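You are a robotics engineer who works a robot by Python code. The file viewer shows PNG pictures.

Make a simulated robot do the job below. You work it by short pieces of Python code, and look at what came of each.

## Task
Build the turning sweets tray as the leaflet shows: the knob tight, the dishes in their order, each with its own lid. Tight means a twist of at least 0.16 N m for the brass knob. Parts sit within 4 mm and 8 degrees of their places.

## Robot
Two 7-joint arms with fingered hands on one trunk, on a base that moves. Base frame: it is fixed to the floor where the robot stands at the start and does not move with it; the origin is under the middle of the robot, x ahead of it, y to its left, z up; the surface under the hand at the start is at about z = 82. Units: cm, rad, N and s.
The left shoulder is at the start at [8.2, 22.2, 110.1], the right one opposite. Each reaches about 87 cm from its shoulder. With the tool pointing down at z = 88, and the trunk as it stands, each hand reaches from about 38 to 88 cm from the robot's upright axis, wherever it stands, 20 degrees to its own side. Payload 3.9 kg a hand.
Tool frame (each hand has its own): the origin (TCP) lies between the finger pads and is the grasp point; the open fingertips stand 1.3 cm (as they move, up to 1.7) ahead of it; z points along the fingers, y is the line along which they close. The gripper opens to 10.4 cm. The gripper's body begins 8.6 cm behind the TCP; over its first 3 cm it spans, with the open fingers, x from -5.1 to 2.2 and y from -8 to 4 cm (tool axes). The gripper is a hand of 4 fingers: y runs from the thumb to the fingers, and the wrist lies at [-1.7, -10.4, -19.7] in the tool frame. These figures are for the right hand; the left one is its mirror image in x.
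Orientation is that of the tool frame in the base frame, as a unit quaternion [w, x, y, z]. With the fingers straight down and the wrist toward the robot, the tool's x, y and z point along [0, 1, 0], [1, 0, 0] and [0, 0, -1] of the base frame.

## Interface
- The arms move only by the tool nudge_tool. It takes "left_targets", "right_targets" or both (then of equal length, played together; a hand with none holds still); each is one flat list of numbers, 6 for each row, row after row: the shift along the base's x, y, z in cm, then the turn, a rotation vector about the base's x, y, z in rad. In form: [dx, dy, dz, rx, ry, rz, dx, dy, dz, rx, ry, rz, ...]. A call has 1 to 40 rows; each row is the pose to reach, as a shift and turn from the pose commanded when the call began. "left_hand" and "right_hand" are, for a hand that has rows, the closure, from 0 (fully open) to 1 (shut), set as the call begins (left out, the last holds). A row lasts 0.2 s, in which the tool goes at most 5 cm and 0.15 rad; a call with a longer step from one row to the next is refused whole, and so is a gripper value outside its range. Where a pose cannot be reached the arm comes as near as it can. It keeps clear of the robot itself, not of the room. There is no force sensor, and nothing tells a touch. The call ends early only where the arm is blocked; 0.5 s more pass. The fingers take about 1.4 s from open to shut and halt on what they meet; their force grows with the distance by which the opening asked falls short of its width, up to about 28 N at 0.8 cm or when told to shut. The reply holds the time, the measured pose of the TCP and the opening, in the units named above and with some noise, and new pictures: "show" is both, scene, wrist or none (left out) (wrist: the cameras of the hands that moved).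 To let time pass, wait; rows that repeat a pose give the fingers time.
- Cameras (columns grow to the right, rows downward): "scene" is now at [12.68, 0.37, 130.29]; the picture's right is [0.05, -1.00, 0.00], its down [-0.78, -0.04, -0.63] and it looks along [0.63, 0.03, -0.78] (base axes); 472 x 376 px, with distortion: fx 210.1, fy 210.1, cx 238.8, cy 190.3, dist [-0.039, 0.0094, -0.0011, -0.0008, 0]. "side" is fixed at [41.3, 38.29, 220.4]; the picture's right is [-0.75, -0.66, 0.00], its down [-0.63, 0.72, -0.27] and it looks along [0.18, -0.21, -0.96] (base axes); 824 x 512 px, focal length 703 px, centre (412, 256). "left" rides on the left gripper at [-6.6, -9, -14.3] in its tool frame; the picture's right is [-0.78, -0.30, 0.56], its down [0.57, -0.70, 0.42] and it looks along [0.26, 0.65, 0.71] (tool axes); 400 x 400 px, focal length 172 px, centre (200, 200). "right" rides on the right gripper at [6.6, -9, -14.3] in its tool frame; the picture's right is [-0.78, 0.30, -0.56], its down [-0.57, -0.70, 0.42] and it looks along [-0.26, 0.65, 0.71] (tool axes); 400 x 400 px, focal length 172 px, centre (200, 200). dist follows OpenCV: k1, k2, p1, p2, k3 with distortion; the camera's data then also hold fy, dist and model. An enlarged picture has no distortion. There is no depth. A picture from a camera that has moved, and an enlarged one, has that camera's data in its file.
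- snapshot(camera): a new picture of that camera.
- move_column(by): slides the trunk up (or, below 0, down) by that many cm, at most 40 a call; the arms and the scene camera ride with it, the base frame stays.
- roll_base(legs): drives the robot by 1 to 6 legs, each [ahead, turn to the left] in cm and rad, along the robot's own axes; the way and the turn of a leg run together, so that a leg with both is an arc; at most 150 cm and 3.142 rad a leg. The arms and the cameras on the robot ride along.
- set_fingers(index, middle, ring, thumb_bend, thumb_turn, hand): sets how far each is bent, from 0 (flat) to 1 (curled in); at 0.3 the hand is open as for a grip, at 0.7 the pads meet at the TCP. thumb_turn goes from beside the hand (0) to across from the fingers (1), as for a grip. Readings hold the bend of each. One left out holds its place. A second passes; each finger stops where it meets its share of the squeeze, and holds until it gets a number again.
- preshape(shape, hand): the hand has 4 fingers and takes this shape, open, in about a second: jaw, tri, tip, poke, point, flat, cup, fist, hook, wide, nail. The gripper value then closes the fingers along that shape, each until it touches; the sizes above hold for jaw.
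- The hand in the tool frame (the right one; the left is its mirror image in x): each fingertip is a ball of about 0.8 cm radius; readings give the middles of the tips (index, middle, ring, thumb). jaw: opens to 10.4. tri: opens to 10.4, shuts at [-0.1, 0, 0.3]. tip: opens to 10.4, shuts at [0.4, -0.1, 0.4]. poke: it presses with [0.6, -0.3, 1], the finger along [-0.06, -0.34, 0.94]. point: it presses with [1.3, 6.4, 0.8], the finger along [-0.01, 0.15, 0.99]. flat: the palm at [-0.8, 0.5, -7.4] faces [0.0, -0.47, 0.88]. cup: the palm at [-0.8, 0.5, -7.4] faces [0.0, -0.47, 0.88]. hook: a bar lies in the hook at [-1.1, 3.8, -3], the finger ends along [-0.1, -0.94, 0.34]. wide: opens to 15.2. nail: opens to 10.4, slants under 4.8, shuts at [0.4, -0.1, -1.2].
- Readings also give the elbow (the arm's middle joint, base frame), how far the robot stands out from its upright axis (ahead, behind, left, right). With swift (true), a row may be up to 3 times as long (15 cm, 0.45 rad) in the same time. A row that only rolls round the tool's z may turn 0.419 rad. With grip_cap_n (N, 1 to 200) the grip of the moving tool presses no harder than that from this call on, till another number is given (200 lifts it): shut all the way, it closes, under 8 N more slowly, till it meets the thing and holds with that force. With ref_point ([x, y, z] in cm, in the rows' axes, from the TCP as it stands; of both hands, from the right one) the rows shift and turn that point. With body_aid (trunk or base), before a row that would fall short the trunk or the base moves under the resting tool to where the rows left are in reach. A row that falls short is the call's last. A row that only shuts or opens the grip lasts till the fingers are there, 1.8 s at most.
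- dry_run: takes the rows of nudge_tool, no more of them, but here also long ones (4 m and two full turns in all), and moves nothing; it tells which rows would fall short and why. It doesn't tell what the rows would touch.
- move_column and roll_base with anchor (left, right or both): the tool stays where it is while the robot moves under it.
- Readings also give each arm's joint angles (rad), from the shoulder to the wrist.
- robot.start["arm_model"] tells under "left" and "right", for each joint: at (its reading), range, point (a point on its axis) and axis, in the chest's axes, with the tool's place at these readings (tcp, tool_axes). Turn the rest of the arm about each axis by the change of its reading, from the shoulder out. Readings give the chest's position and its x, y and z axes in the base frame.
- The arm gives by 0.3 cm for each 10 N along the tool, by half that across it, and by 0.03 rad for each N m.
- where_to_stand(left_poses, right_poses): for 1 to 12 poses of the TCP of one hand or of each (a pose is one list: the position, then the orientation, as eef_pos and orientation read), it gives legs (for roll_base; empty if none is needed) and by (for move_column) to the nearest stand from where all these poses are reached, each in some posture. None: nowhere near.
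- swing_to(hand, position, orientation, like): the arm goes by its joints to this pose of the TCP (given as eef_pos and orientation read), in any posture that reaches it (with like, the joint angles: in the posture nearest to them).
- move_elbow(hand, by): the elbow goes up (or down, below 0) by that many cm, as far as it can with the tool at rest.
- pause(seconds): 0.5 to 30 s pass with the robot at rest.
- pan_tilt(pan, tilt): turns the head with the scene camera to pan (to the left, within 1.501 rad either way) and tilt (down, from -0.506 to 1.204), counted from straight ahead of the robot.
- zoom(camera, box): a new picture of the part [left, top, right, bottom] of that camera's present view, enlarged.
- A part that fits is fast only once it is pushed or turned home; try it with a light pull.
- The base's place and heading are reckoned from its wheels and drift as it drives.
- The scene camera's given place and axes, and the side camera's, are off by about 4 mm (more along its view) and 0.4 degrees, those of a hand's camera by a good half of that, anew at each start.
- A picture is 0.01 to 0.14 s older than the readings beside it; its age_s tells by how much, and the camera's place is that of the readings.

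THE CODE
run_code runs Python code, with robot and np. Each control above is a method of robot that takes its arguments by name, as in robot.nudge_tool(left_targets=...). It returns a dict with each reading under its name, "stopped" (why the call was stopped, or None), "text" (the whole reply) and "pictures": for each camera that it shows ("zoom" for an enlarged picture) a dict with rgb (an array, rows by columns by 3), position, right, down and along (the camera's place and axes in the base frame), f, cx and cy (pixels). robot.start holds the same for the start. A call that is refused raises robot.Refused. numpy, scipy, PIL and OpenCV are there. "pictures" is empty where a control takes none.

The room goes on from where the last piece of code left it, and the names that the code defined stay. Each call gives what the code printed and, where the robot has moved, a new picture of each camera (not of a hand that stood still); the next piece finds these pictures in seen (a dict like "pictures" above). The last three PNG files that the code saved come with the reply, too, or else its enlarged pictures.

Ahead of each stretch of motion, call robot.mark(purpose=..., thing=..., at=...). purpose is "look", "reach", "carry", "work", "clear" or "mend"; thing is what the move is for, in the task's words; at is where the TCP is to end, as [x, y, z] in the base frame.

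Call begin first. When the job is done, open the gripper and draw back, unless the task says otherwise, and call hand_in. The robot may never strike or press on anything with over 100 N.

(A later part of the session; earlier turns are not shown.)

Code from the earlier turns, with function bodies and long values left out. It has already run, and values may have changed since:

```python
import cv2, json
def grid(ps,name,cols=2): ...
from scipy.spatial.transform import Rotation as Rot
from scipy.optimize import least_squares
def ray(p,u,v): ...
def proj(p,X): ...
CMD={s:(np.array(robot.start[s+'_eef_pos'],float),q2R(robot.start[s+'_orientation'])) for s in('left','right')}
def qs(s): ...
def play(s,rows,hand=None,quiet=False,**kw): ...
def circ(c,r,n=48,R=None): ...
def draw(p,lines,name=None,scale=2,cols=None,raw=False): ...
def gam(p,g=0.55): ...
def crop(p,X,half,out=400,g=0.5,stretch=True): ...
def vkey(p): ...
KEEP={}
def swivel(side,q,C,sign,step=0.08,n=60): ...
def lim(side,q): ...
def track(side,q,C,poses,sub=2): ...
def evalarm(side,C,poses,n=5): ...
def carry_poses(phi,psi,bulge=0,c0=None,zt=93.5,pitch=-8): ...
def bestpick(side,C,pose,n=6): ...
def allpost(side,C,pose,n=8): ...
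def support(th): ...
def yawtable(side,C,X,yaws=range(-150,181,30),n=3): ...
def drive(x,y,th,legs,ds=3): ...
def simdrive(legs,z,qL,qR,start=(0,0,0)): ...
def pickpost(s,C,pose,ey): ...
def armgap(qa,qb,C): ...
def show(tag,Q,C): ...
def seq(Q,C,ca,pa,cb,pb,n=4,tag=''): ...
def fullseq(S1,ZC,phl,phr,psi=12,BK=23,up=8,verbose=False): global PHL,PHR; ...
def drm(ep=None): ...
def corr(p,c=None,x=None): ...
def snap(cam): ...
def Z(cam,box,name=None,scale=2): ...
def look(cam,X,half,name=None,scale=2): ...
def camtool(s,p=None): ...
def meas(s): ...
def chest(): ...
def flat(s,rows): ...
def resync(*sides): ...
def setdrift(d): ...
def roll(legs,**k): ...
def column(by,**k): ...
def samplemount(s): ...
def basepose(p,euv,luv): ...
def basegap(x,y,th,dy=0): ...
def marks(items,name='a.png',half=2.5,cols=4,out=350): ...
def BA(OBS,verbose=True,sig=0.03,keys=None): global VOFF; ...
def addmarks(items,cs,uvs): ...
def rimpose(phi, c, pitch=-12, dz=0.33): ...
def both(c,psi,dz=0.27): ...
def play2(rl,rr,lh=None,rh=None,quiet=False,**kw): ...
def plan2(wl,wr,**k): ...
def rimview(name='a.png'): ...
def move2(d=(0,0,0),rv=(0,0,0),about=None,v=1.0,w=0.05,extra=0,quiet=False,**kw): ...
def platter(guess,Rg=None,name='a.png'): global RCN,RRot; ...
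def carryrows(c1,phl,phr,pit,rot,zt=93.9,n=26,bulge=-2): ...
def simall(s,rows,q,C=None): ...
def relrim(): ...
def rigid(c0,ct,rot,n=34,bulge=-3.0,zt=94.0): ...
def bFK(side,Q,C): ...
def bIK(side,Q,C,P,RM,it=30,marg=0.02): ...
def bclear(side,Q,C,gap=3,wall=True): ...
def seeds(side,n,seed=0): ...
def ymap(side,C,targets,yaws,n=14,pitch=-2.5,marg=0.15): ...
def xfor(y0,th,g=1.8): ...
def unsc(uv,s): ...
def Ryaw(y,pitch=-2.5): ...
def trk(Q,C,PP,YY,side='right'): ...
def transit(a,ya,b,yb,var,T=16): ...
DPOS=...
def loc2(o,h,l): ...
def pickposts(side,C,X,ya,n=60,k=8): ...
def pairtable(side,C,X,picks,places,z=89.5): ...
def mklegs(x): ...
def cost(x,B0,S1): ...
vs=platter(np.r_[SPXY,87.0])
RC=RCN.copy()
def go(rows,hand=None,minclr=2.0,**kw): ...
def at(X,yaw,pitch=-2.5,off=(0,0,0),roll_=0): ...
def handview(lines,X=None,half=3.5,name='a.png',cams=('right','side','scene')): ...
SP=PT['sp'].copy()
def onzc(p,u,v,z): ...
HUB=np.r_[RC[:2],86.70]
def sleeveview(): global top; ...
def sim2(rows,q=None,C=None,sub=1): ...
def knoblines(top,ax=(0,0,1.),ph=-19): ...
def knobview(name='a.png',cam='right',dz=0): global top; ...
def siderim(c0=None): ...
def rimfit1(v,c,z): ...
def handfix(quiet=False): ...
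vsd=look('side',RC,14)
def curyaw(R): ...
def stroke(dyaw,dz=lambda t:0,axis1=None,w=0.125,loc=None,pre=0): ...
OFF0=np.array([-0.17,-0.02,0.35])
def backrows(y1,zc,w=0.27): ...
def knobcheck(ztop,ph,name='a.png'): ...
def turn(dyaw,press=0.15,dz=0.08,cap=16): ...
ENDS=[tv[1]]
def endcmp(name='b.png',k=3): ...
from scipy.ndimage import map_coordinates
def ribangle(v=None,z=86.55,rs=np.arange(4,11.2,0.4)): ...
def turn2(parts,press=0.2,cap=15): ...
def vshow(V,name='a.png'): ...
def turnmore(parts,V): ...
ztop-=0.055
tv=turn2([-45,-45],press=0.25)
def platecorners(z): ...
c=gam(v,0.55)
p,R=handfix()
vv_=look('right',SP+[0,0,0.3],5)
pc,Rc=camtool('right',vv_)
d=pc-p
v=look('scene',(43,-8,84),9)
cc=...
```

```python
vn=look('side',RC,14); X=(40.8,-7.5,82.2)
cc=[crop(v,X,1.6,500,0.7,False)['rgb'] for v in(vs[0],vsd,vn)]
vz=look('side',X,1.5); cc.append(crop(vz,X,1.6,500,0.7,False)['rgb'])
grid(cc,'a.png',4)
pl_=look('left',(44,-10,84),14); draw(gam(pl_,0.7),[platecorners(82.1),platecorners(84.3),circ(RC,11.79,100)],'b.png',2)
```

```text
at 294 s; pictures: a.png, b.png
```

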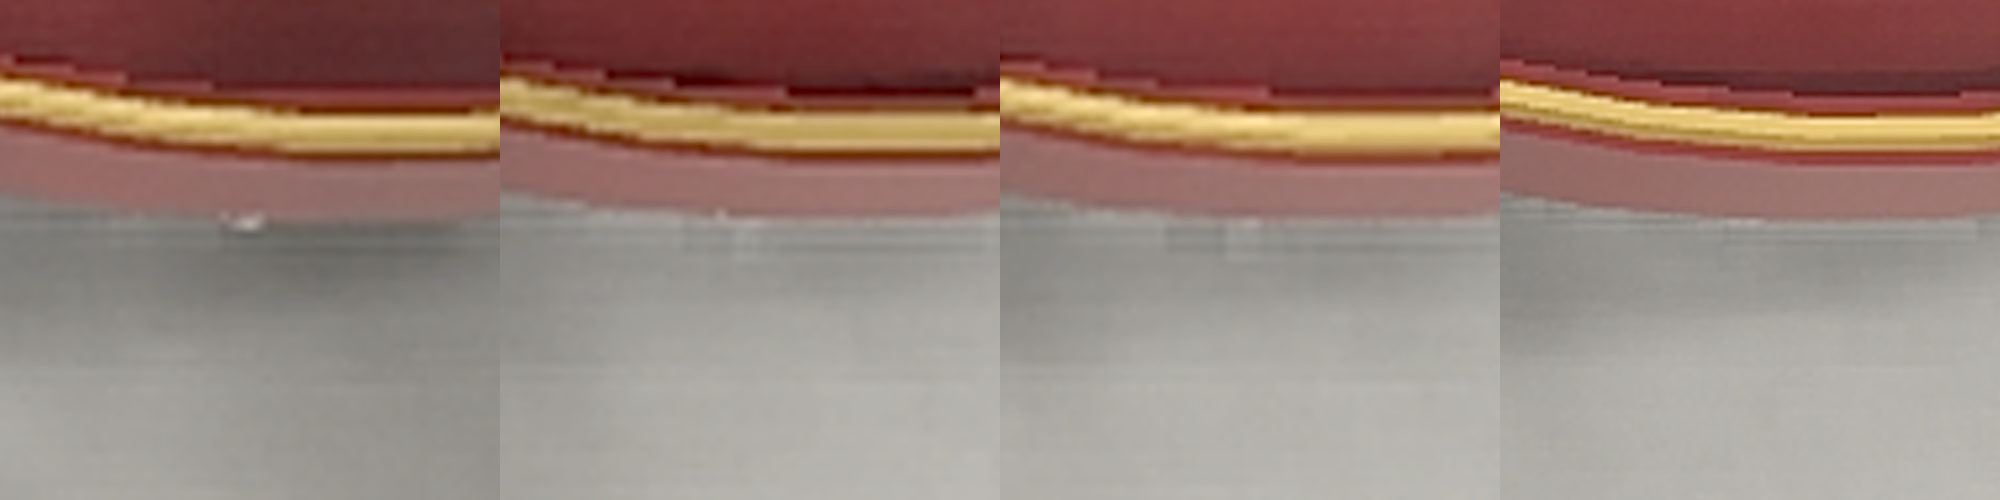

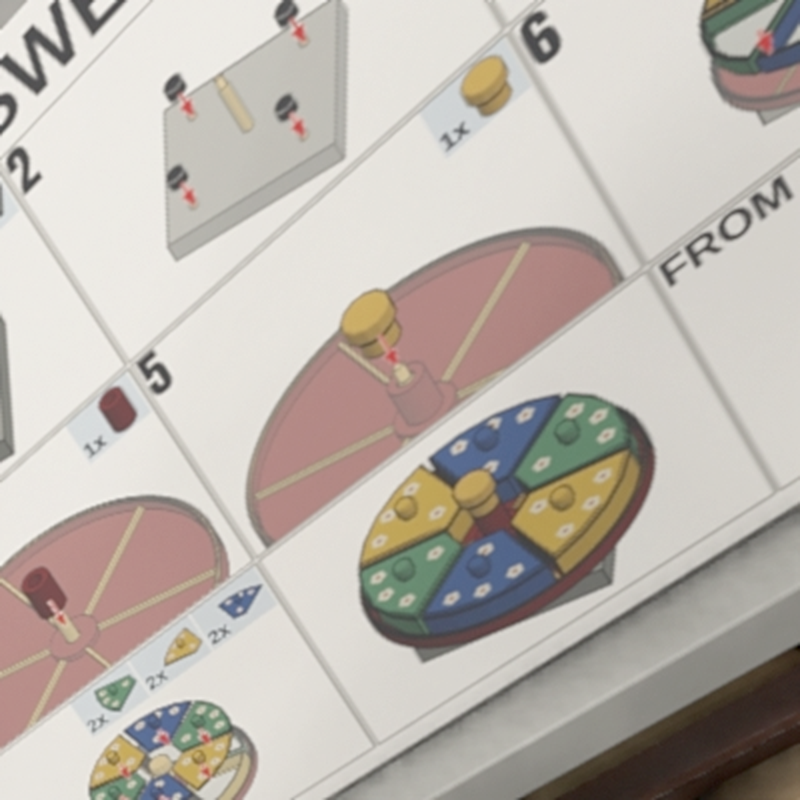

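```python
turnmore([-70],tv); vshow(tv); ENDS.append(tv[-1]); endcmp()
```

```text
yaw 40 ribs 54.06 twist mrad [ 1. -3.  2.] tips [[0.81, 1.77, 0.33], [-1.12, 1.82, 0.36], [-3.02, -0.36, -6.42], [-0.02, -2.09, 0.36]] t 296.8
at 297 s; pictures: scene, right, side, a.png, b.png
```

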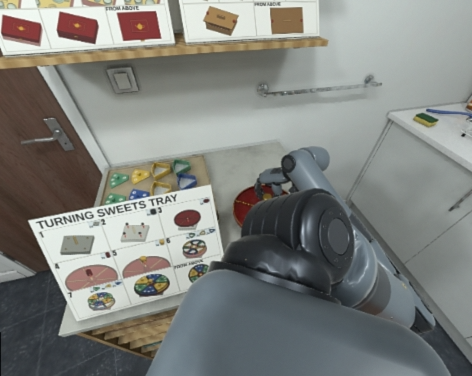

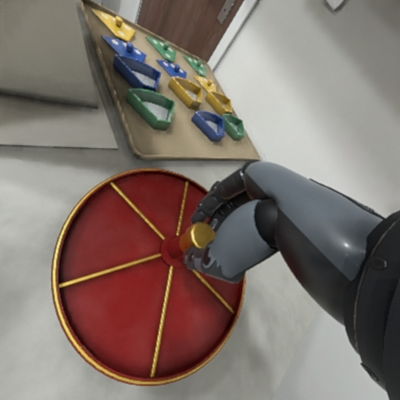

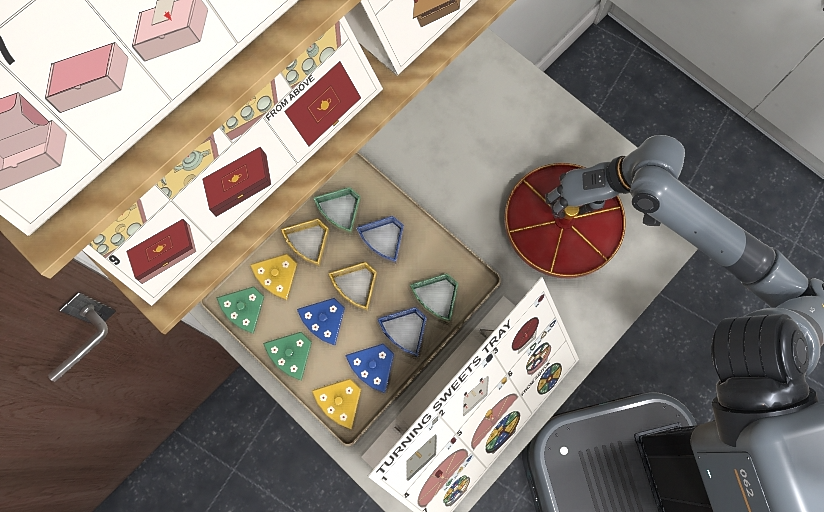

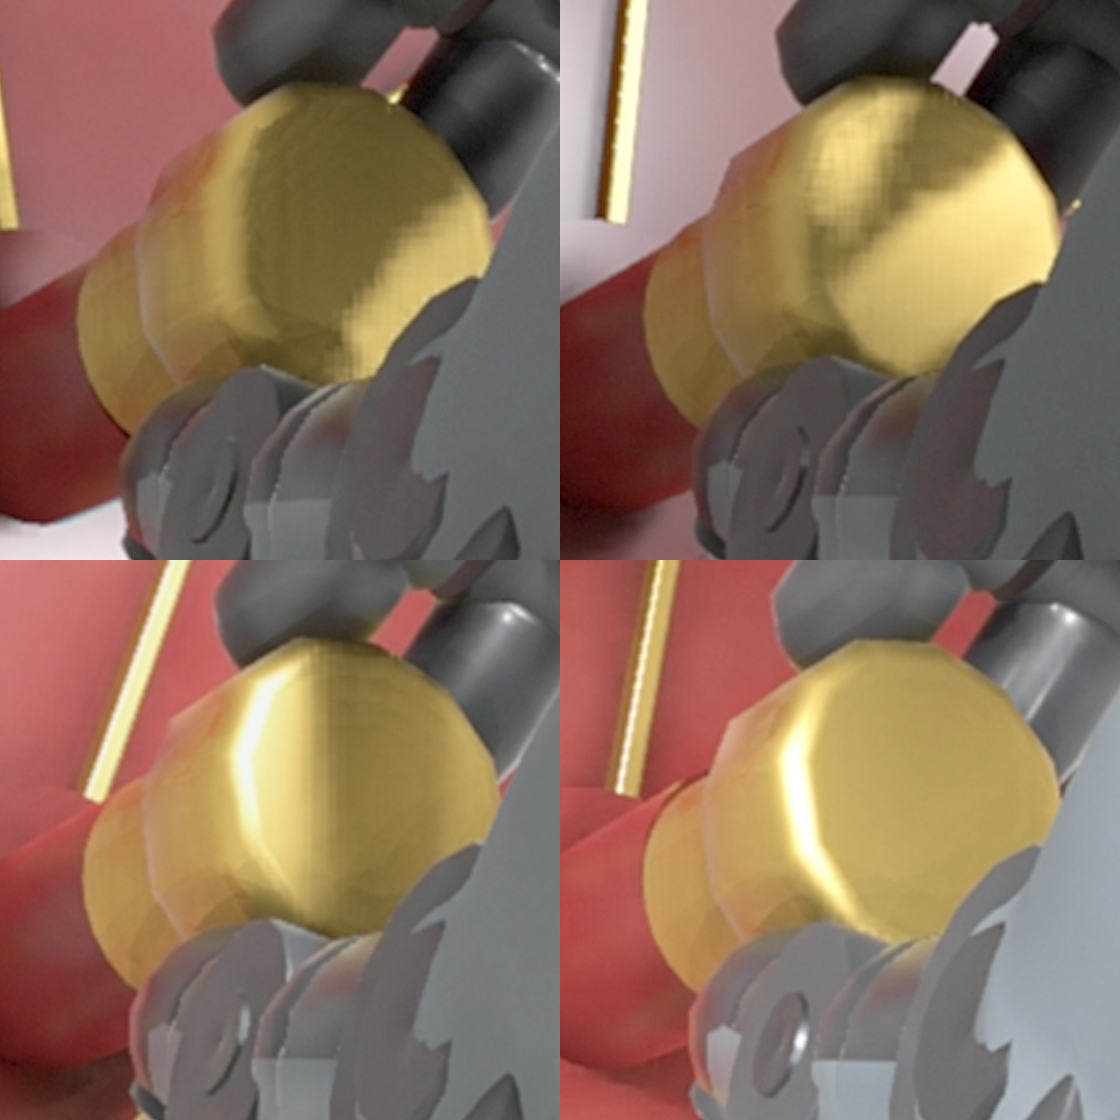

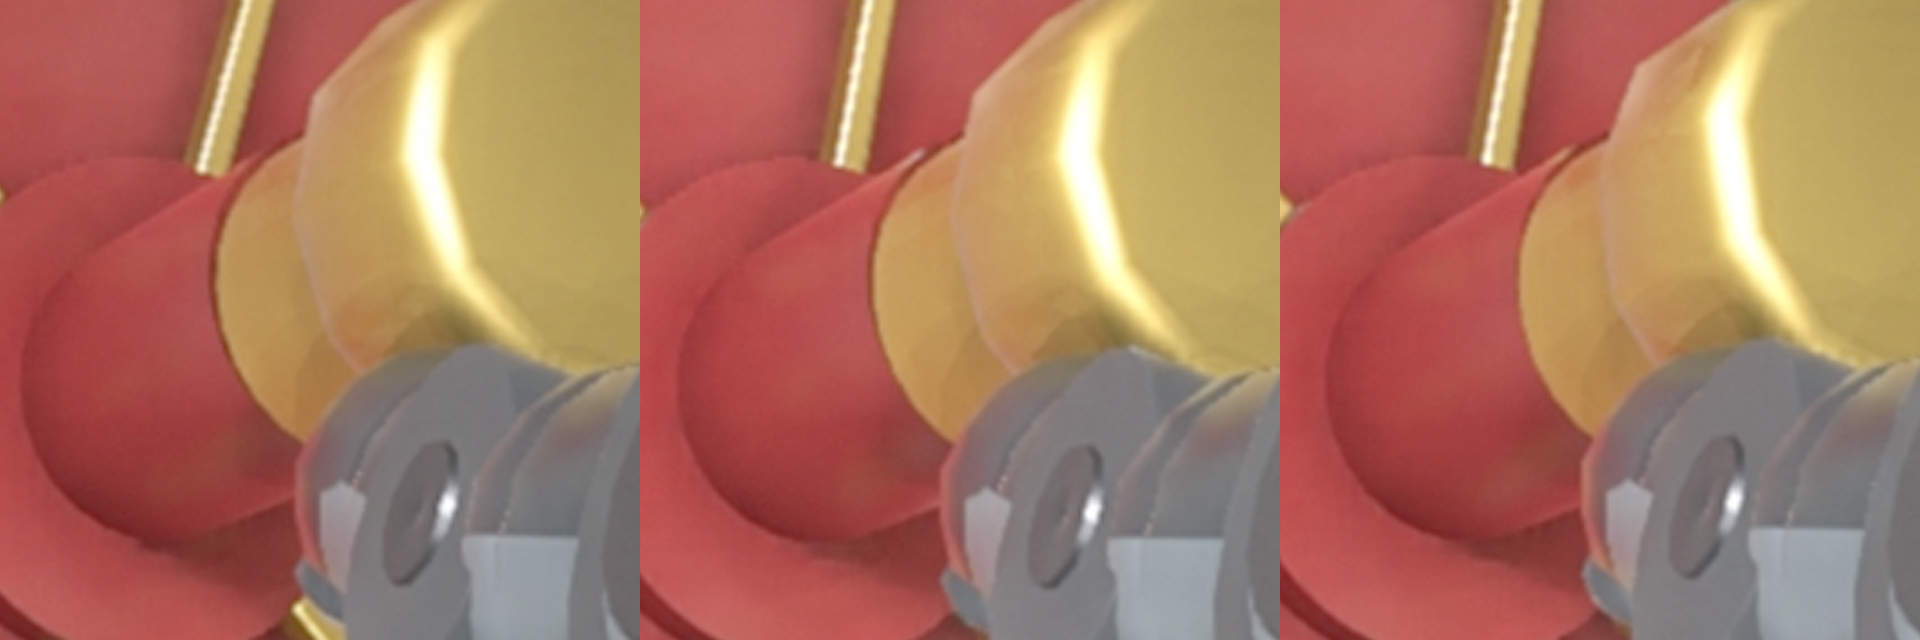

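```python
ztop-=0.05
go(backrows(200,ztop-0.72),hand=0.56)
tv=turn2([-45,-45],press=0.25); vshow(tv)
```

```text
sim 14 rows [-0.94  1.13  0.65  1.93  1.61 -1.98 -2.68] (9.9, 'leaf', 'wrist', 13) err 0.01 elb [ 27.95 -27.83 120.5 ] | every row is in reach
right t 300.1 stop None pos [ 48.61 -15.96  92.84] err [0.06 0.07 0.21] (read [0.03 0.02 0.04] ) rot [ 2. -3.  2.] w 4.58 
   q [-0.98  1.16  0.65  1.93  1.63 -1.94 -2.68] elb [28.21, -27.74, 121.44] chest [-6.5, 6.13, 125.24] clr (9.8, 'leaf', 'wrist')
   tips [[1.07, 3.12, 0.34], [-1.1, 3.01, 0.43], [-3.0, -0.63, -5.35], [0.05, -3.25, 0.28]] bend [0.53, 0.53, 0.95, 0.52, 1.0]
yaw 155 ribs 54.0 twist mrad [-2.  0.  2.] tips [[0.78, 1.87, 0.42], [-1.1, 1.93, 0.4], [-3.03, -0.5, -6.39], [-0.14, -2.13, 0.31]] t 303.7
yaw 110 ribs 53.94 twist mrad [6. 1. 6.] tips [[0.86, 1.86, 0.33], [-1.13, 1.66, 0.28], [-3.03, -0.5, -6.39], [-0.18, -2.08, 0.3]] t 305.7
at 306 s; pictures: scene, right, side, a.png
```

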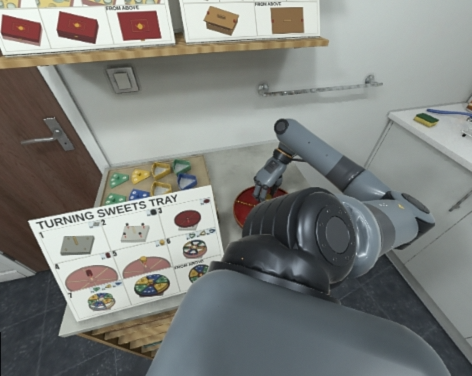

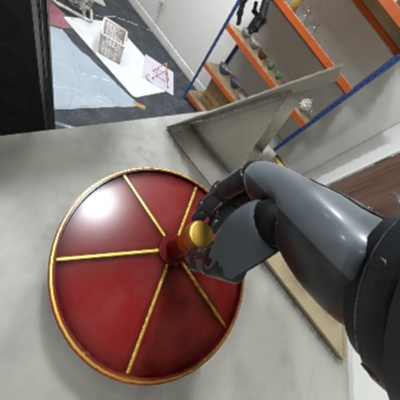

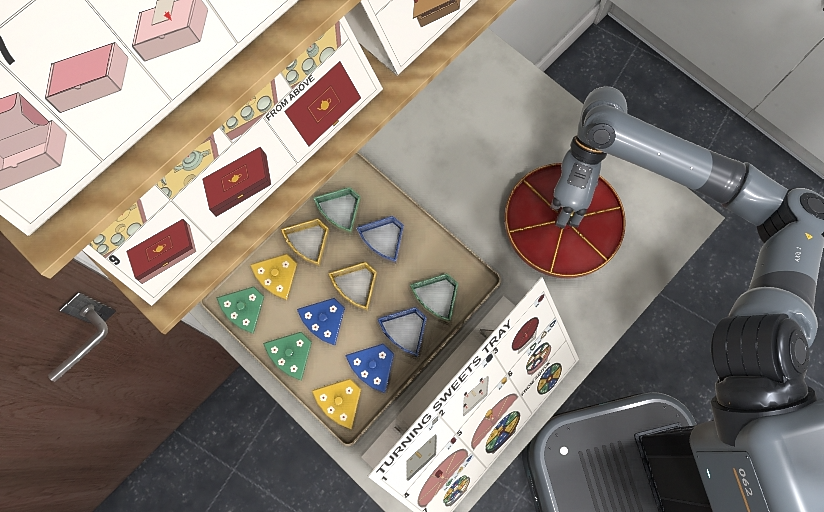

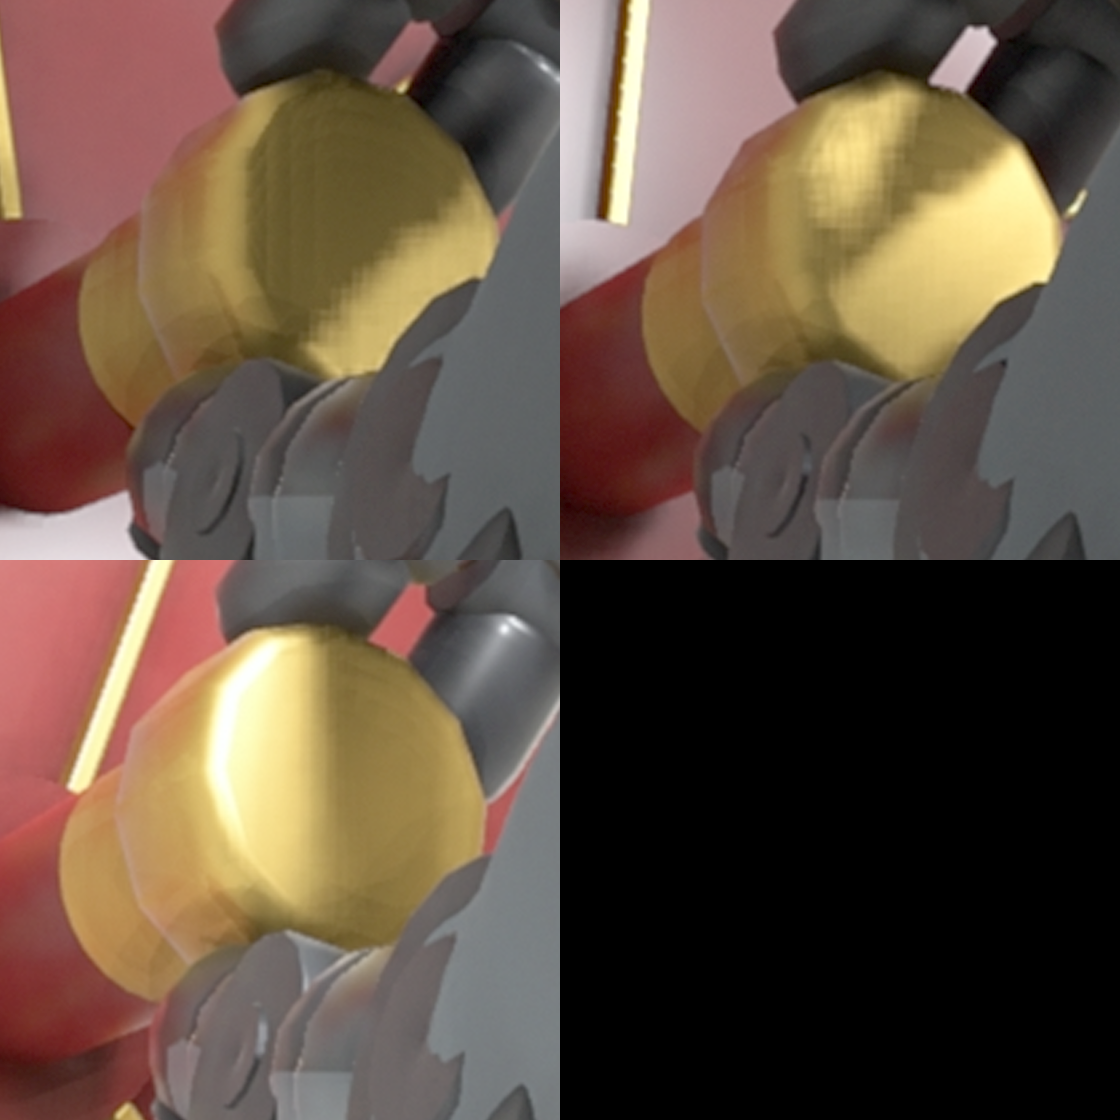

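```python
def knobphase(v,z=93.03):
    """heading of the flats in the room, from the head's outline"""
    p,R=handfix(True); pc,Rc=camtool('right',v); c=crop(v,SP+[0,0,1.2],2.8,560,0.8,False); q=corr(c); im=c['rgb'].astype(float)
    g=cv2.GaussianBlur(im[...,1]-im[...,2],(0,0),1.5); best=[]
    for ph in np.arange(0,30,1.0):
        sc=-1e9
        for dx in np.arange(-0.12,0.121,0.04):
            for dy in np.arange(-0.12,0.121,0.04):
                L=knoblines(np.r_[SP[:2],z]+pc-p+[dx,dy,0],ph=ph); uv=proj(q,np.vstack(L[:2])); H=cv2.convexHull(uv.astype(np.float32))[:,0]; cen=H.mean(0); s=0
                A=H; B=np.roll(H,-1,0); t=np.linspace(.1,.9,7)[:,None,None]; P=A+(B-A)*t; Ln=np.linalg.norm(B-A,axis=1); n=np.c_[(B-A)[:,1],-(B-A)[:,0]]/Ln[:,None]; n*=np.sign(((A-cen)*n).sum(1))[:,None]
                f=lambda X:map_coordinates(g,[X[...,1],X[...,0]],order=1); s=((f(P-2*n)-f(P+2*n)).mean(0)*Ln*(n[:,1]<0.3)).sum(); sc=max(sc,s)
        best.append(sc)
    return int(np.argmax(best)),np.round(np.array(best)/max(best),2)[::3]
print('before',knobphase(tv[-1]))
p,R=CMD['right']; rows=[(p+[0,0,0.05],R)]; sv=CMD['right']; CMD['right']=rows[0]; rows+=stroke(-25,loc=OFF0,w=0.1); CMD['right']=sv
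play('right',rows,hand=1,grip_cap_n=20)
tv.append(look('right',SP+[0,0,0.3],5)); print('ribs',ribangle(),'after',knobphase(tv[-1])); vshow(tv)
```

```text
before (0, array([1.  , 0.99, 0.98, 0.94, 0.92, 0.9 , 0.87, 0.9 , 0.93, 0.97]))
right t 307.6 stop None pos [ 48.37 -15.78  92.61] err [0.03 0.05 0.21] (read [ 0.03 -0.07  0.15] ) rot [ 4. -6.  9.] w 2.13 
   q [-0.87  0.48  1.05  2.01  1.64 -1.57 -1.2 ] elb [13.75, -26.56, 109.66] chest [-6.41, 6.04, 124.86] clr (16.3, 'leaf', 'fing')
   tips [[0.76, 1.78, 0.39], [-1.04, 1.83, 0.27], [-3.03, -0.5, -6.39], [-0.27, -2.11, 0.3]] bend [0.62, 0.63, 1.0, 0.6, 1.0]
ribs 53.875255000651585 after (22, array([0.9 , 0.87, 0.86, 0.85, 0.93, 0.95, 0.99, 1.  , 0.97, 0.92]))
at 308 s; pictures: scene, right, side, a.png
```

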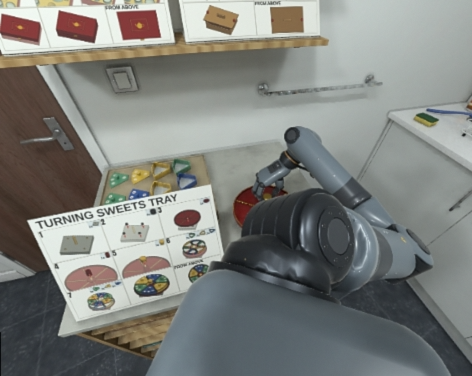

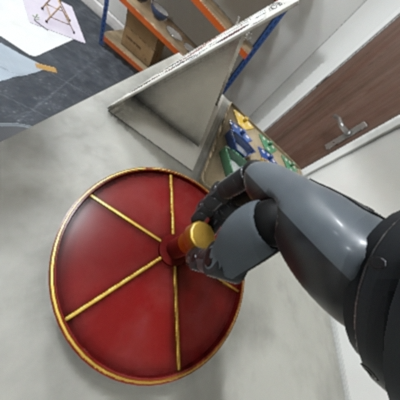

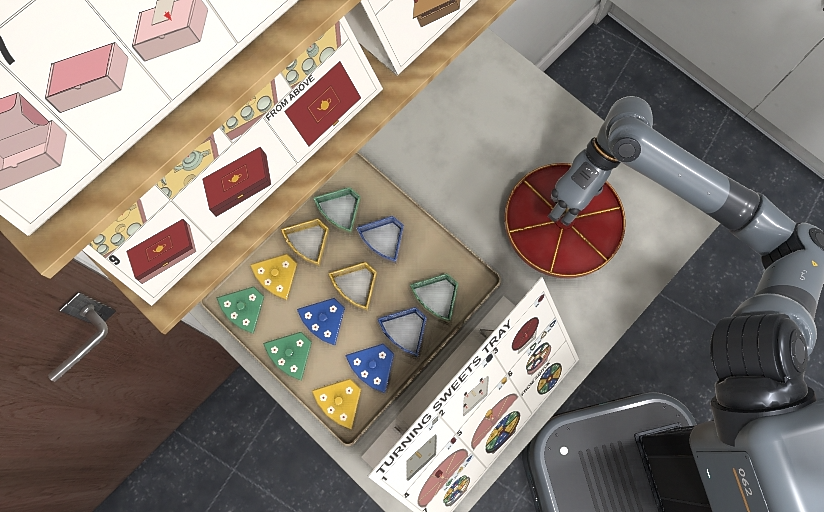

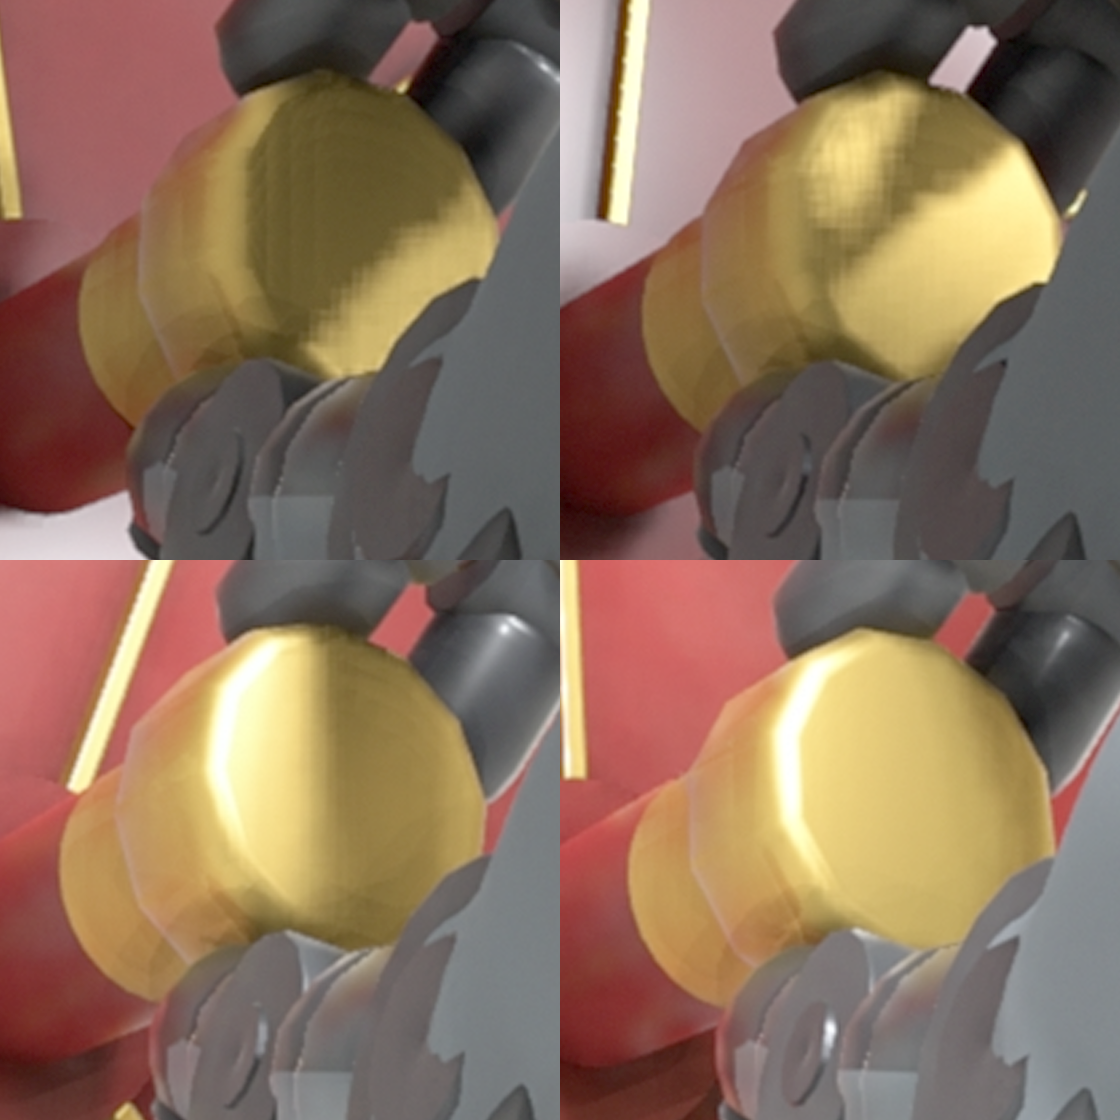

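```python
def handyaw():
    out=[]
    for k in range(2):
        p,R=handfix(True); v=look('right',RC,13.5); q=corr(v,x=VOFF[vkey(v)]) if vkey(v) in VOFF else corr(v)
        im=v['rgb'].astype(float); gold=np.clip(np.minimum(im[...,0]-im[...,2],im[...,1]-im[...,2])-25,0,60); res=[]
        for a0 in(114,174,234,294):
            a=np.arange(a0-5,a0+5,0.1); S=np.zeros(len(a))
            for r in np.arange(5,11,0.25):
                uv=proj(q,np.c_[RC[0]+r*np.cos(np.radians(a)),RC[1]+r*np.sin(np.radians(a)),0*a+86.5])-0.5; S+=map_coordinates(gold,[uv[:,1],uv[:,0]],order=1)
            w=np.maximum(S-0.4*S.max(),0); res.append((a*w).sum()/w.sum()-a0)
        out.append(curyaw(R)-np.mean(res))
    return np.round(out,3)
far0=Z('right',[130,0,250,120]); y0_=handyaw(); rb0=ribangle()
robot.mark(purpose='clear',thing='brass knob',at=[48.4,-15.9,97])
play('right',[CMD['right']],hand=0.58)
far1=Z('right',[130,0,250,120]); y1_=handyaw(); print(y0_,y1_,'spring-back mrad',np.radians(y0_-y1_)*1000,'ribs',rb0,ribangle())
g0,g1=[cv2.cvtColor(f['rgb'],cv2.COLOR_RGB2GRAY) for f in(far0,far1)]
P0=cv2.goodFeaturesToTrack(g0[:260],80,0.05,8); P1,st,_=cv2.calcOpticalFlowPyrLK(g0,g1,P0,None); P0=P0[st[:,0]>0,0];P1=P1[st[:,0]>0,0]
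q0=corr(far0); D0=np.array([ray(q0,*u)[1] for u in P0]); D1=np.array([ray(q0,*u)[1] for u in P1]); da=np.arctan2(D1[:,1],D1[:,0])-np.arctan2(D0[:,1],D0[:,0]); print('far features: azimuth change mrad',np.median(da)*1000,np.std(da)*1000,len(da))
v=look('right',SP+[0,0,0.3],5); print(knobphase(v)); grid([far0['rgb'],far1['rgb'],crop(v,SP+[0,0,0.3],3.4,400,0.65,False)['rgb']],'a.png',3)
```

```text
right t 309.1 stop None pos [ 48.27 -15.76  92.36] err [-0.06  0.06 -0.03] (read [ 0.02 -0.02 -0.05] ) rot [ 3. -3. -1.] w 4.44 
   q [-0.87  0.47  1.04  2.02  1.63 -1.56 -1.19] elb [13.43, -26.27, 109.35] chest [-6.4, 6.05, 124.86] clr (16.2, 'leaf', 'fing')
   tips [[0.92, 2.92, 0.38], [-1.1, 3.03, 0.34], [-3.01, -0.69, -5.47], [-0.09, -3.15, 0.33]] bend [0.54, 0.53, 0.96, 0.52, 1.0]
[85.68 85.68] [84.85 84.84] spring-back mrad [14.52 14.61] ribs 53.876017095569 53.869939552337634
far features: azimuth change mrad 10.002995939978664 4.311018691187908 80
(20, array([0.89, 0.85, 0.83, 0.82, 0.91, 0.94, 0.98, 1.  , 0.95, 0.93]))
at 309 s; pictures: scene, right, side, a.png
```

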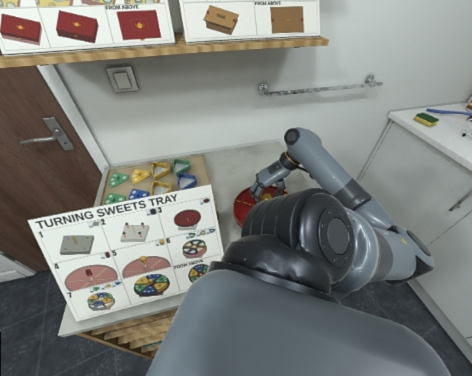

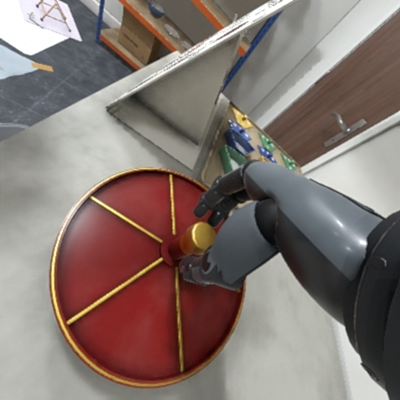

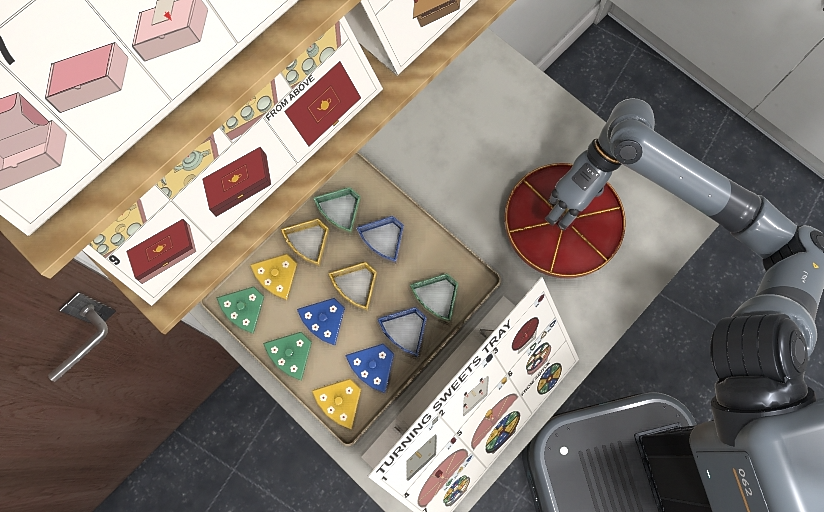

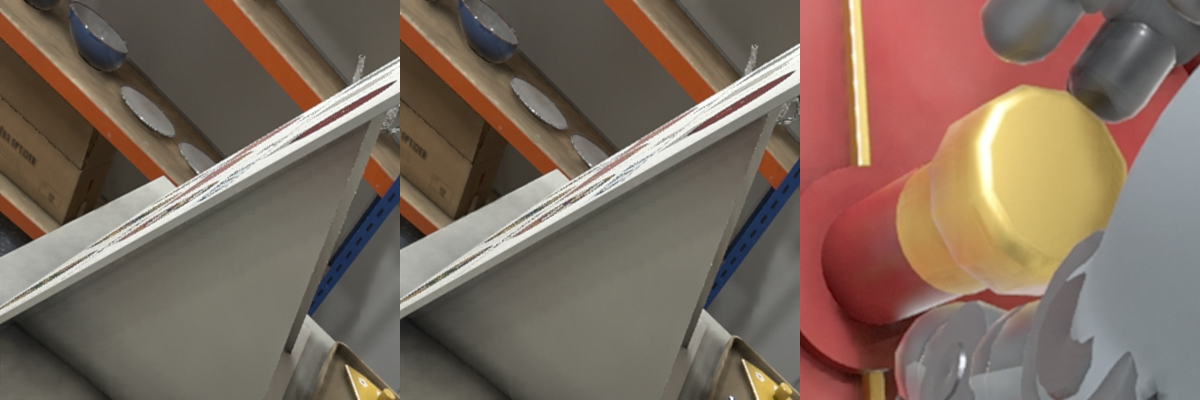

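```python
RIBA=53.87
DM=dict(x0=3.28,wn=1.465,x1=9.99,wo=5.285,xm=11.3,h=2.62,t=0.3)
def dishpoly(m=None):
    m=m or DM; Rr=((m['xm']-m['x1'])**2+m['wo']**2)/(2*(m['xm']-m['x1'])); cx=m['xm']-Rr; a=np.arcsin(m['wo']/Rr)
    arc=[(cx+Rr*np.cos(t),Rr*np.sin(t)) for t in np.linspace(-a,a,5)]
    return np.array([(m['x0'],-m['wn'])]+arc+[(m['x0'],m['wn'])])   # counter-clockwise
def inset(P,t):
    e=np.roll(P,-1,0)-P; n=np.c_[e[:,1],-e[:,0]]/np.linalg.norm(e,axis=1)[:,None]; n0=np.roll(n,1,0)
    return P-t*(n+n0)/(1+(n*n0).sum(1))[:,None]
DC=np.array([7.8,0,0])
def poseT(x):   # x: centre of the top (3), heading deg, tilt x,y deg
    R=Rot.from_rotvec(np.radians([x[4],x[5],0]))*Rot.from_euler('z',x[3],degrees=True); return lambda L:np.asarray(x[:3])+R.apply(np.asarray(L,float)-DC),R
def colscore(im,col):
    im=im.astype(float)+4; r,g,b=im[...,0],im[...,1],im[...,2]; s=r+g+b
    return {'B':(b-r)/s*2.6,'G':(g-r)/s*3.5,'Y':(np.minimum(r,g*1.15)-b)/s*2.6}[col]
def dishsamples(x,cam,m=None,bottom=True,inner=True):
    """(edge, t, z, inner?) of the outline as this camera sees it"""
    m=m or DM; P=dishpoly(m); T,R=poseT(x); cl=R.inv().apply(cam-x[:3])+DC; e=np.roll(P,-1,0)-P; Ln=np.linalg.norm(e,axis=1); n=np.c_[e[:,1],-e[:,0]]/Ln[:,None]
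    face=((cl[:2]-P)*n).sum(1)>0; S=[]
    for i in range(len(P)):
        ts=np.linspace(0.5,Ln[i]-0.5,max(2,int(Ln[i]/0.45)))/Ln[i]
        if not face[i]: S+=[(i,t,0,0) for t in ts]
        else:
            if bottom: S+=[(i,t,1,0) for t in ts]
            if inner: S+=[(i,t,0,1) for t in ts]
    return np.array(S,float)
def dishpts(x,S,m=None):
    m=m or DM; P=dishpoly(m); Pi=inset(P,m['t']); i=S[:,0].astype(int); j=(i+1)%len(P); inn=S[:,3:4]>0
    A=np.where(inn,Pi[i],P[i]); B=np.where(inn,Pi[j],P[j]); T,R=poseT(x); z=np.where(S[:,2]>0,-m['h'],-0.06)
    e=B-A; e/=np.linalg.norm(e,axis=1)[:,None]; L=np.c_[A+(B-A)*S[:,1:2],z]
    return T(L),R.apply(np.c_[e,0*z]),R.apply(np.c_[e[:,1],-e[:,0],0*z])*np.where(inn,-1,1)
def edgeobs(v,x,col,w,m=None,q=None,**k):
    q=q or corr(v); S=dishsamples(x,q['position'],m,bottom=(v['cam']!='side'),**k); X,E,N=dishpts(x,S,m); uv=proj(q,X); t=proj(q,X+0.1*E)-uv; t/=np.linalg.norm(t,axis=1)[:,None]
    n=np.c_[t[:,1],-t[:,0]]; n*=np.sign(((proj(q,X+0.1*N)-uv)*n).sum(1))[:,None]; sc=q['f']/((X-q['position'])@q['along'])
    g=cv2.GaussianBlur(colscore(v['rgb'],col),(0,0),0.8); s=np.linspace(-w-0.12,w+0.12,61); PP=uv[:,None]+n[:,None]*s[None,:,None]*sc[:,None,None]-0.5
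    F=np.mean([map_coordinates(g,[PP[...,1]+d*t[:,1:]*sc[:,None],PP[...,0]+d*t[:,:1]*sc[:,None]],order=1,cval=np.nan) for d in(-0.1,0,0.1)],0)
    k_=max(2,int(round(0.08/(s[1]-s[0])))); D=F[:,:-2*k_]-F[:,2*k_:]; sm=s[k_:-k_]; ok=np.isfinite(D).all(1); D=np.nan_to_num(D); j=D.argmax(1); mx=D.max(1)
    W=np.maximum(D-0.6*mx[:,None],0)*(np.abs(sm[None]-sm[j][:,None])<0.12); off=(W*sm).sum(1)/np.maximum(W.sum(1),1e-9)
    ok&=(mx>0.13)&(np.abs(off)<w)&(F[np.arange(len(F)),j]>0.25)
    return dict(q=q,S=S[ok],uv=(uv+n*(off*sc)[:,None])[ok],n=n[ok],sc=sc[ok],cam=v['cam'])
def fitdish(views,x0,col,sig=(1,1,0.3,10,3,3),ws=(0.5,0.25,0.15),qs_=None,quiet=False,shape=False,**k):
    x=np.array(x0,float); m=dict(DM); keys=['wn','x1','wo','xm','h','t'] if shape else []
    for w in ws:
        O=[edgeobs(v,x,col,w,m,q=(qs_[i] if qs_ else None),**k) for i,v in enumerate(views)]
        def res(y):
            mm=dict(m); mm.update(zip(keys,y[6:])); e=[((proj(o['q'],dishpts(y[:6],o['S'],mm)[0])-o['uv'])*o['n']).sum(1)/o['sc']/0.04 for o in O if len(o['S'])]
            return np.r_[np.concatenate(e),(y[:6]-x0)/np.array(sig)]
        s=least_squares(res,np.r_[x,[m[k_] for k_ in keys]],loss='cauchy',f_scale=1.5,x_scale=[1,1,1,10,10,10]+[1]*len(keys)); x=s.x[:6]; m.update(zip(keys,s.x[6:]))
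    if not quiet: print('dish',col,x.round(2),'n',[len(o['S']) for o in O],'med',round(float(np.median(np.abs(s.fun[:-6]))*.04),3),{k_:round(m[k_],2) for k_ in keys})
    return x
def dishlines(x):
    P=dishpoly(); T,_=poseT(x); cl=lambda P,z:T(np.c_[np.vstack([P,P[:1]]),np.full(len(P)+1,z)]); return [cl(P,-0.06),cl(inset(P,DM['t']),-0.06),cl(P,-DM['h'])]
DX={k:np.r_[loc2(v[:2],v[2],DC[:2]),85.2,v[2],0,0] for k,v in DPOS.items()}
SV={k:look('side',DX[k][:3],7) for k in DX}
xb=fitdish([SV['B1'],KEEP['atsleeve'][0]],DX['B1'],'B',shape=True); xy=fitdish([SV['Y2'],KEEP['atsleeve'][1]],DX['Y2'],'Y',shape=True); xg=fitdish([SV['G1'],KEEP['atknob'][0]],DX['G1'],'G',shape=True)
grid([draw(v,dishlines(x),scale=1) for v,x in[(SV['B1'],xb),(KEEP['atsleeve'][0],xb),(SV['G1'],xg),(KEEP['atknob'][0],xg)]],'a.png',2)
```

```text
dish B [73.79 10.43 84.87 90.26  1.79 -0.18] n [64, 65] med 0.017 {'wn': np.float64(1.57), 'x1': np.float64(10.23), 'wo': np.float64(5.55), 'xm': np.float64(11.69), 'h': np.float64(0.89), 't': np.float64(0.59)}
dish Y [71.48 21.37 85.06 88.22  1.31 -0.39] n [63, 76] med 0.023 {'wn': np.float64(1.62), 'x1': np.float64(10.11), 'wo': np.float64(5.49), 'xm': np.float64(11.61), 'h': np.float64(2.31), 't': np.float64(0.6)}
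dish G [84.79 11.64 84.81 88.9   0.31 -1.52] n [63, 59] med 0.011 {'wn': np.float64(1.6), 'x1': np.float64(10.1), 'wo': np.float64(5.49), 'xm': np.float64(11.59), 'h': np.float64(13556731.73), 't': np.float64(0.55)}
at 309 s; pictures: a.png
```

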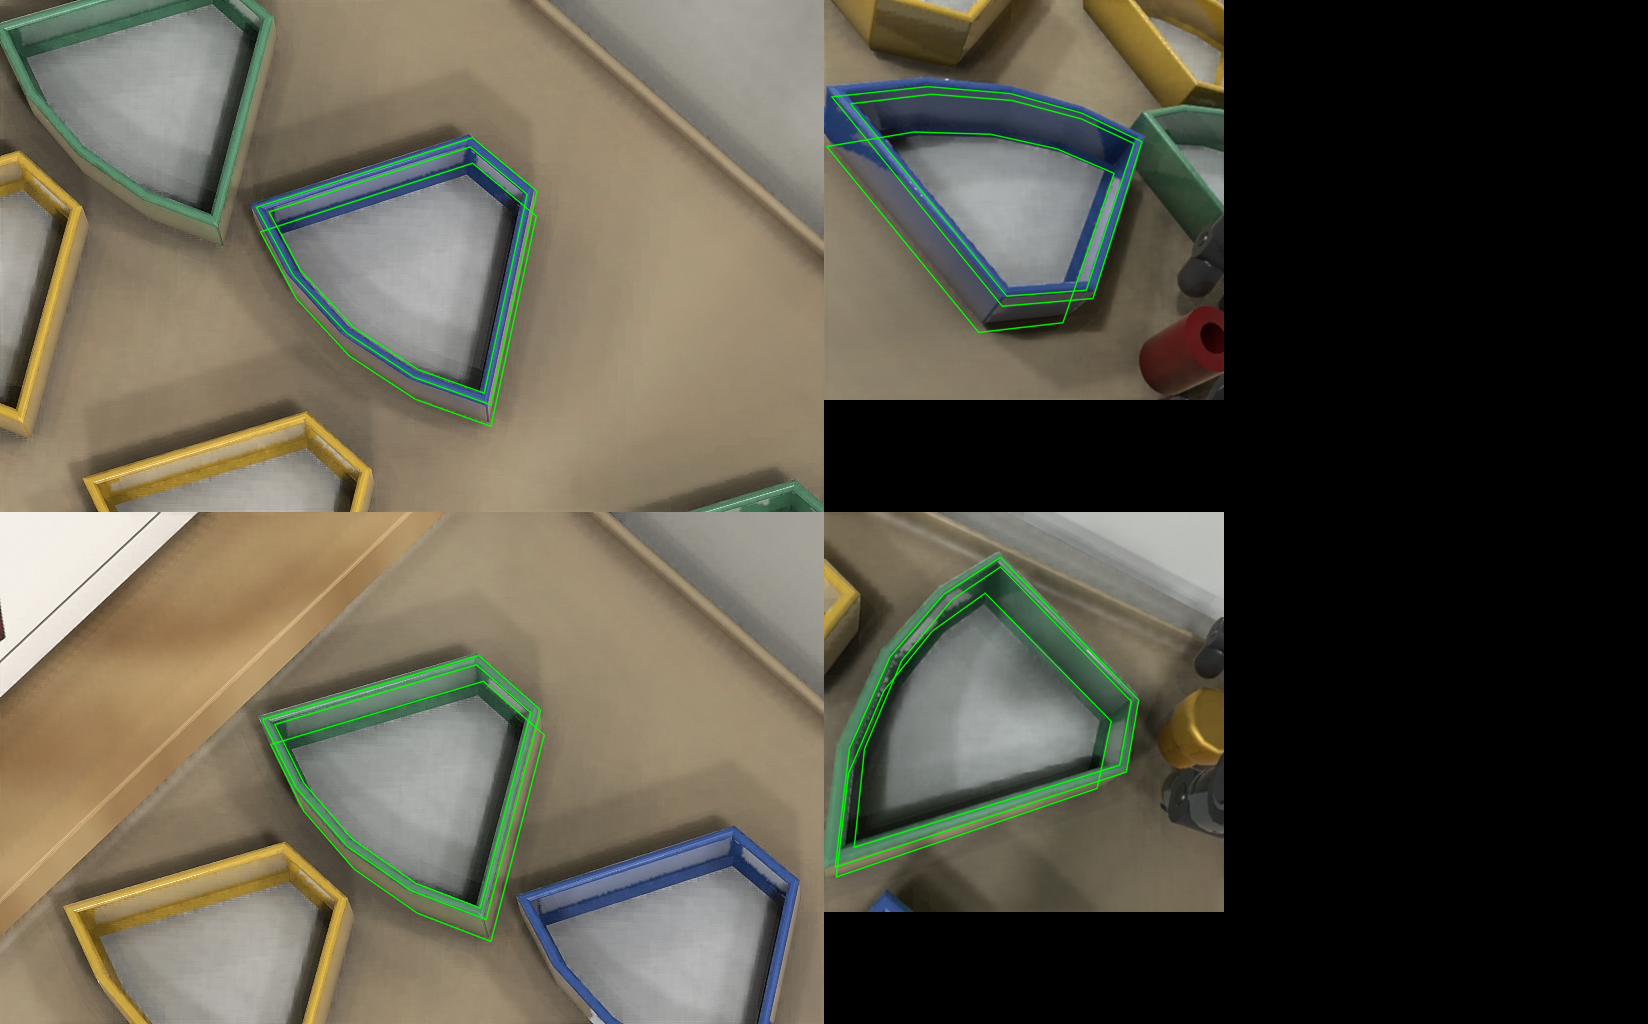

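```python
def edgeobs(v,x,col,w,m=None,q=None):
    q=q or corr(v); S=dishsamples(x,q['position'],m,bottom=False); X,E,N=dishpts(x,S,m); uv=proj(q,X); t=proj(q,X+0.1*E)-uv; t/=np.linalg.norm(t,axis=1)[:,None]
    n=np.c_[t[:,1],-t[:,0]]; n*=np.sign(((proj(q,X+0.1*N)-uv)*n).sum(1))[:,None]; sc=q['f']/((X-q['position'])@q['along'])
    g=cv2.GaussianBlur(colscore(v['rgb'],col),(0,0),0.6); s=np.linspace(-w-0.12,w+0.12,61); PP=uv[:,None]+n[:,None]*s[None,:,None]*sc[:,None,None]-0.5
    F=np.mean([map_coordinates(g,[PP[...,1]+d*t[:,1:]*sc[:,None],PP[...,0]+d*t[:,:1]*sc[:,None]],order=1,cval=np.nan) for d in(-0.1,0,0.1)],0)
    k_=max(2,int(round(0.07/(s[1]-s[0])))); D=F[:,:-2*k_]-F[:,2*k_:]; sm=s[k_:-k_]; ok=np.isfinite(D).all(1); D=np.nan_to_num(D); j=D.argmax(1); mx=D.max(1)
    W=np.maximum(D-0.6*mx[:,None],0)*(np.abs(sm[None]-sm[j][:,None])<0.12); off=(W*sm).sum(1)/np.maximum(W.sum(1),1e-9)
    ok&=(mx>0.13)&(np.abs(off)<w)&(F[np.arange(len(F)),j]>0.25)
    return dict(q=q,S=S[ok],uv=(uv+n*(off*sc)[:,None])[ok],n=n[ok],sc=sc[ok],cam=v['cam'])
def fitdish(views,x0,col,sig=(1,1,0.3,10,3,3),ws=(0.5,0.25,0.15),qs_=None,quiet=False,keys=()):
    x=np.array(x0,float); m=dict(DM); keys=list(keys)
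    for w in ws:
        O=[edgeobs(v,x,col,w,m,q=(qs_[i] if qs_ else None)) for i,v in enumerate(views)]
        def res(y):
            mm=dict(m); mm.update(zip(keys,y[6:])); e=[((proj(o['q'],dishpts(y[:6],o['S'],mm)[0])-o['uv'])*o['n']).sum(1)/o['sc']/0.04 for o in O if len(o['S'])]
            e=np.concatenate(e); return np.r_[np.sign(e)*1.5*np.sqrt(np.log1p((e/1.5)**2))*0.5,(y[:6]-x0)/np.array(sig)]
        s=least_squares(res,np.r_[x,[m[k_] for k_ in keys]],x_scale=[1,1,1,10,10,10]+[1]*len(keys)); x=s.x[:6]; m.update(zip(keys,s.x[6:]))
    if not quiet: print('dish',col,x.round(2),'n',[len(o['S']) for o in O],'med',round(float(np.median(np.abs(s.fun[:-6]))*.08),3),{k_:round(float(m[k_]),2) for k_ in keys} or '')
    return x
FLAT=(1,1,0.002,10,0.01,0.01)
for k in DX: fitdish([SV[k]],DX[k],k[0],sig=FLAT,keys=['wn','x1','wo','xm'])
print()
for k,v in[('B1',KEEP['atsleeve'][0]),('Y2',KEEP['atsleeve'][1]),('G1',KEEP['atknob'][0])]: fitdish([v],DX[k],k[0],sig=FLAT,keys=['wn','x1','wo','xm'])
c=crop(SV['B2'],DX['B2'][:3],6,1100,0.8,False); draw(c,dishlines(DX['B2'])[:2],'a.png',1)
```

```text
dish G [84.82 11.73 85.2  88.49 -0.   -0.  ] n [57] med 0.006 {'wn': 1.44, 'x1': 9.98, 'wo': 5.33, 'xm': 11.31}
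dish Y [85.1  21.01 85.2  89.15 -0.   -0.  ] n [62] med 0.014 {'wn': 1.39, 'x1': 10.01, 'wo': 5.34, 'xm': 11.34}
dish B [73.9  10.55 85.2  89.59 -0.   -0.  ] n [64] med 0.007 {'wn': 1.43, 'x1': 9.97, 'wo': 5.29, 'xm': 11.32}
dish Y [71.64 21.41 85.2  88.21 -0.   -0.  ] n [56] med 0.01 {'wn': 1.4, 'x1': 9.97, 'wo': 5.26, 'xm': 11.3}
dish G [57.78 12.49 85.2  88.41 -0.   -0.  ] n [63] med 0.003 {'wn': 1.49, 'x1': 9.92, 'wo': 5.31, 'xm': 11.33}
dish B [58.05 21.79 85.2  87.91 -0.   -0.  ] n [61] med 0.017 {'wn': 1.47, 'x1': 9.9, 'wo': 5.26, 'xm': 11.31}

dish B [73.75 10.53 85.2  90.   -0.   -0.  ] n [64] med 0.006 {'wn': 1.49, 'x1': 10.01, 'wo': 5.32, 'xm': 11.36}
dish Y [71.3  21.43 85.2  90.44 -0.    0.  ] n [55] med 0.015 {'wn': 1.44, 'x1': 9.93, 'wo': 5.47, 'xm': 11.44}
dish G [84.74 11.83 85.2  88.54 -0.    0.  ] n [58] med 0.008 {'wn': 1.47, 'x1': 9.97, 'wo': 5.3, 'xm': 11.32}
at 309 s; pictures: a.png
```

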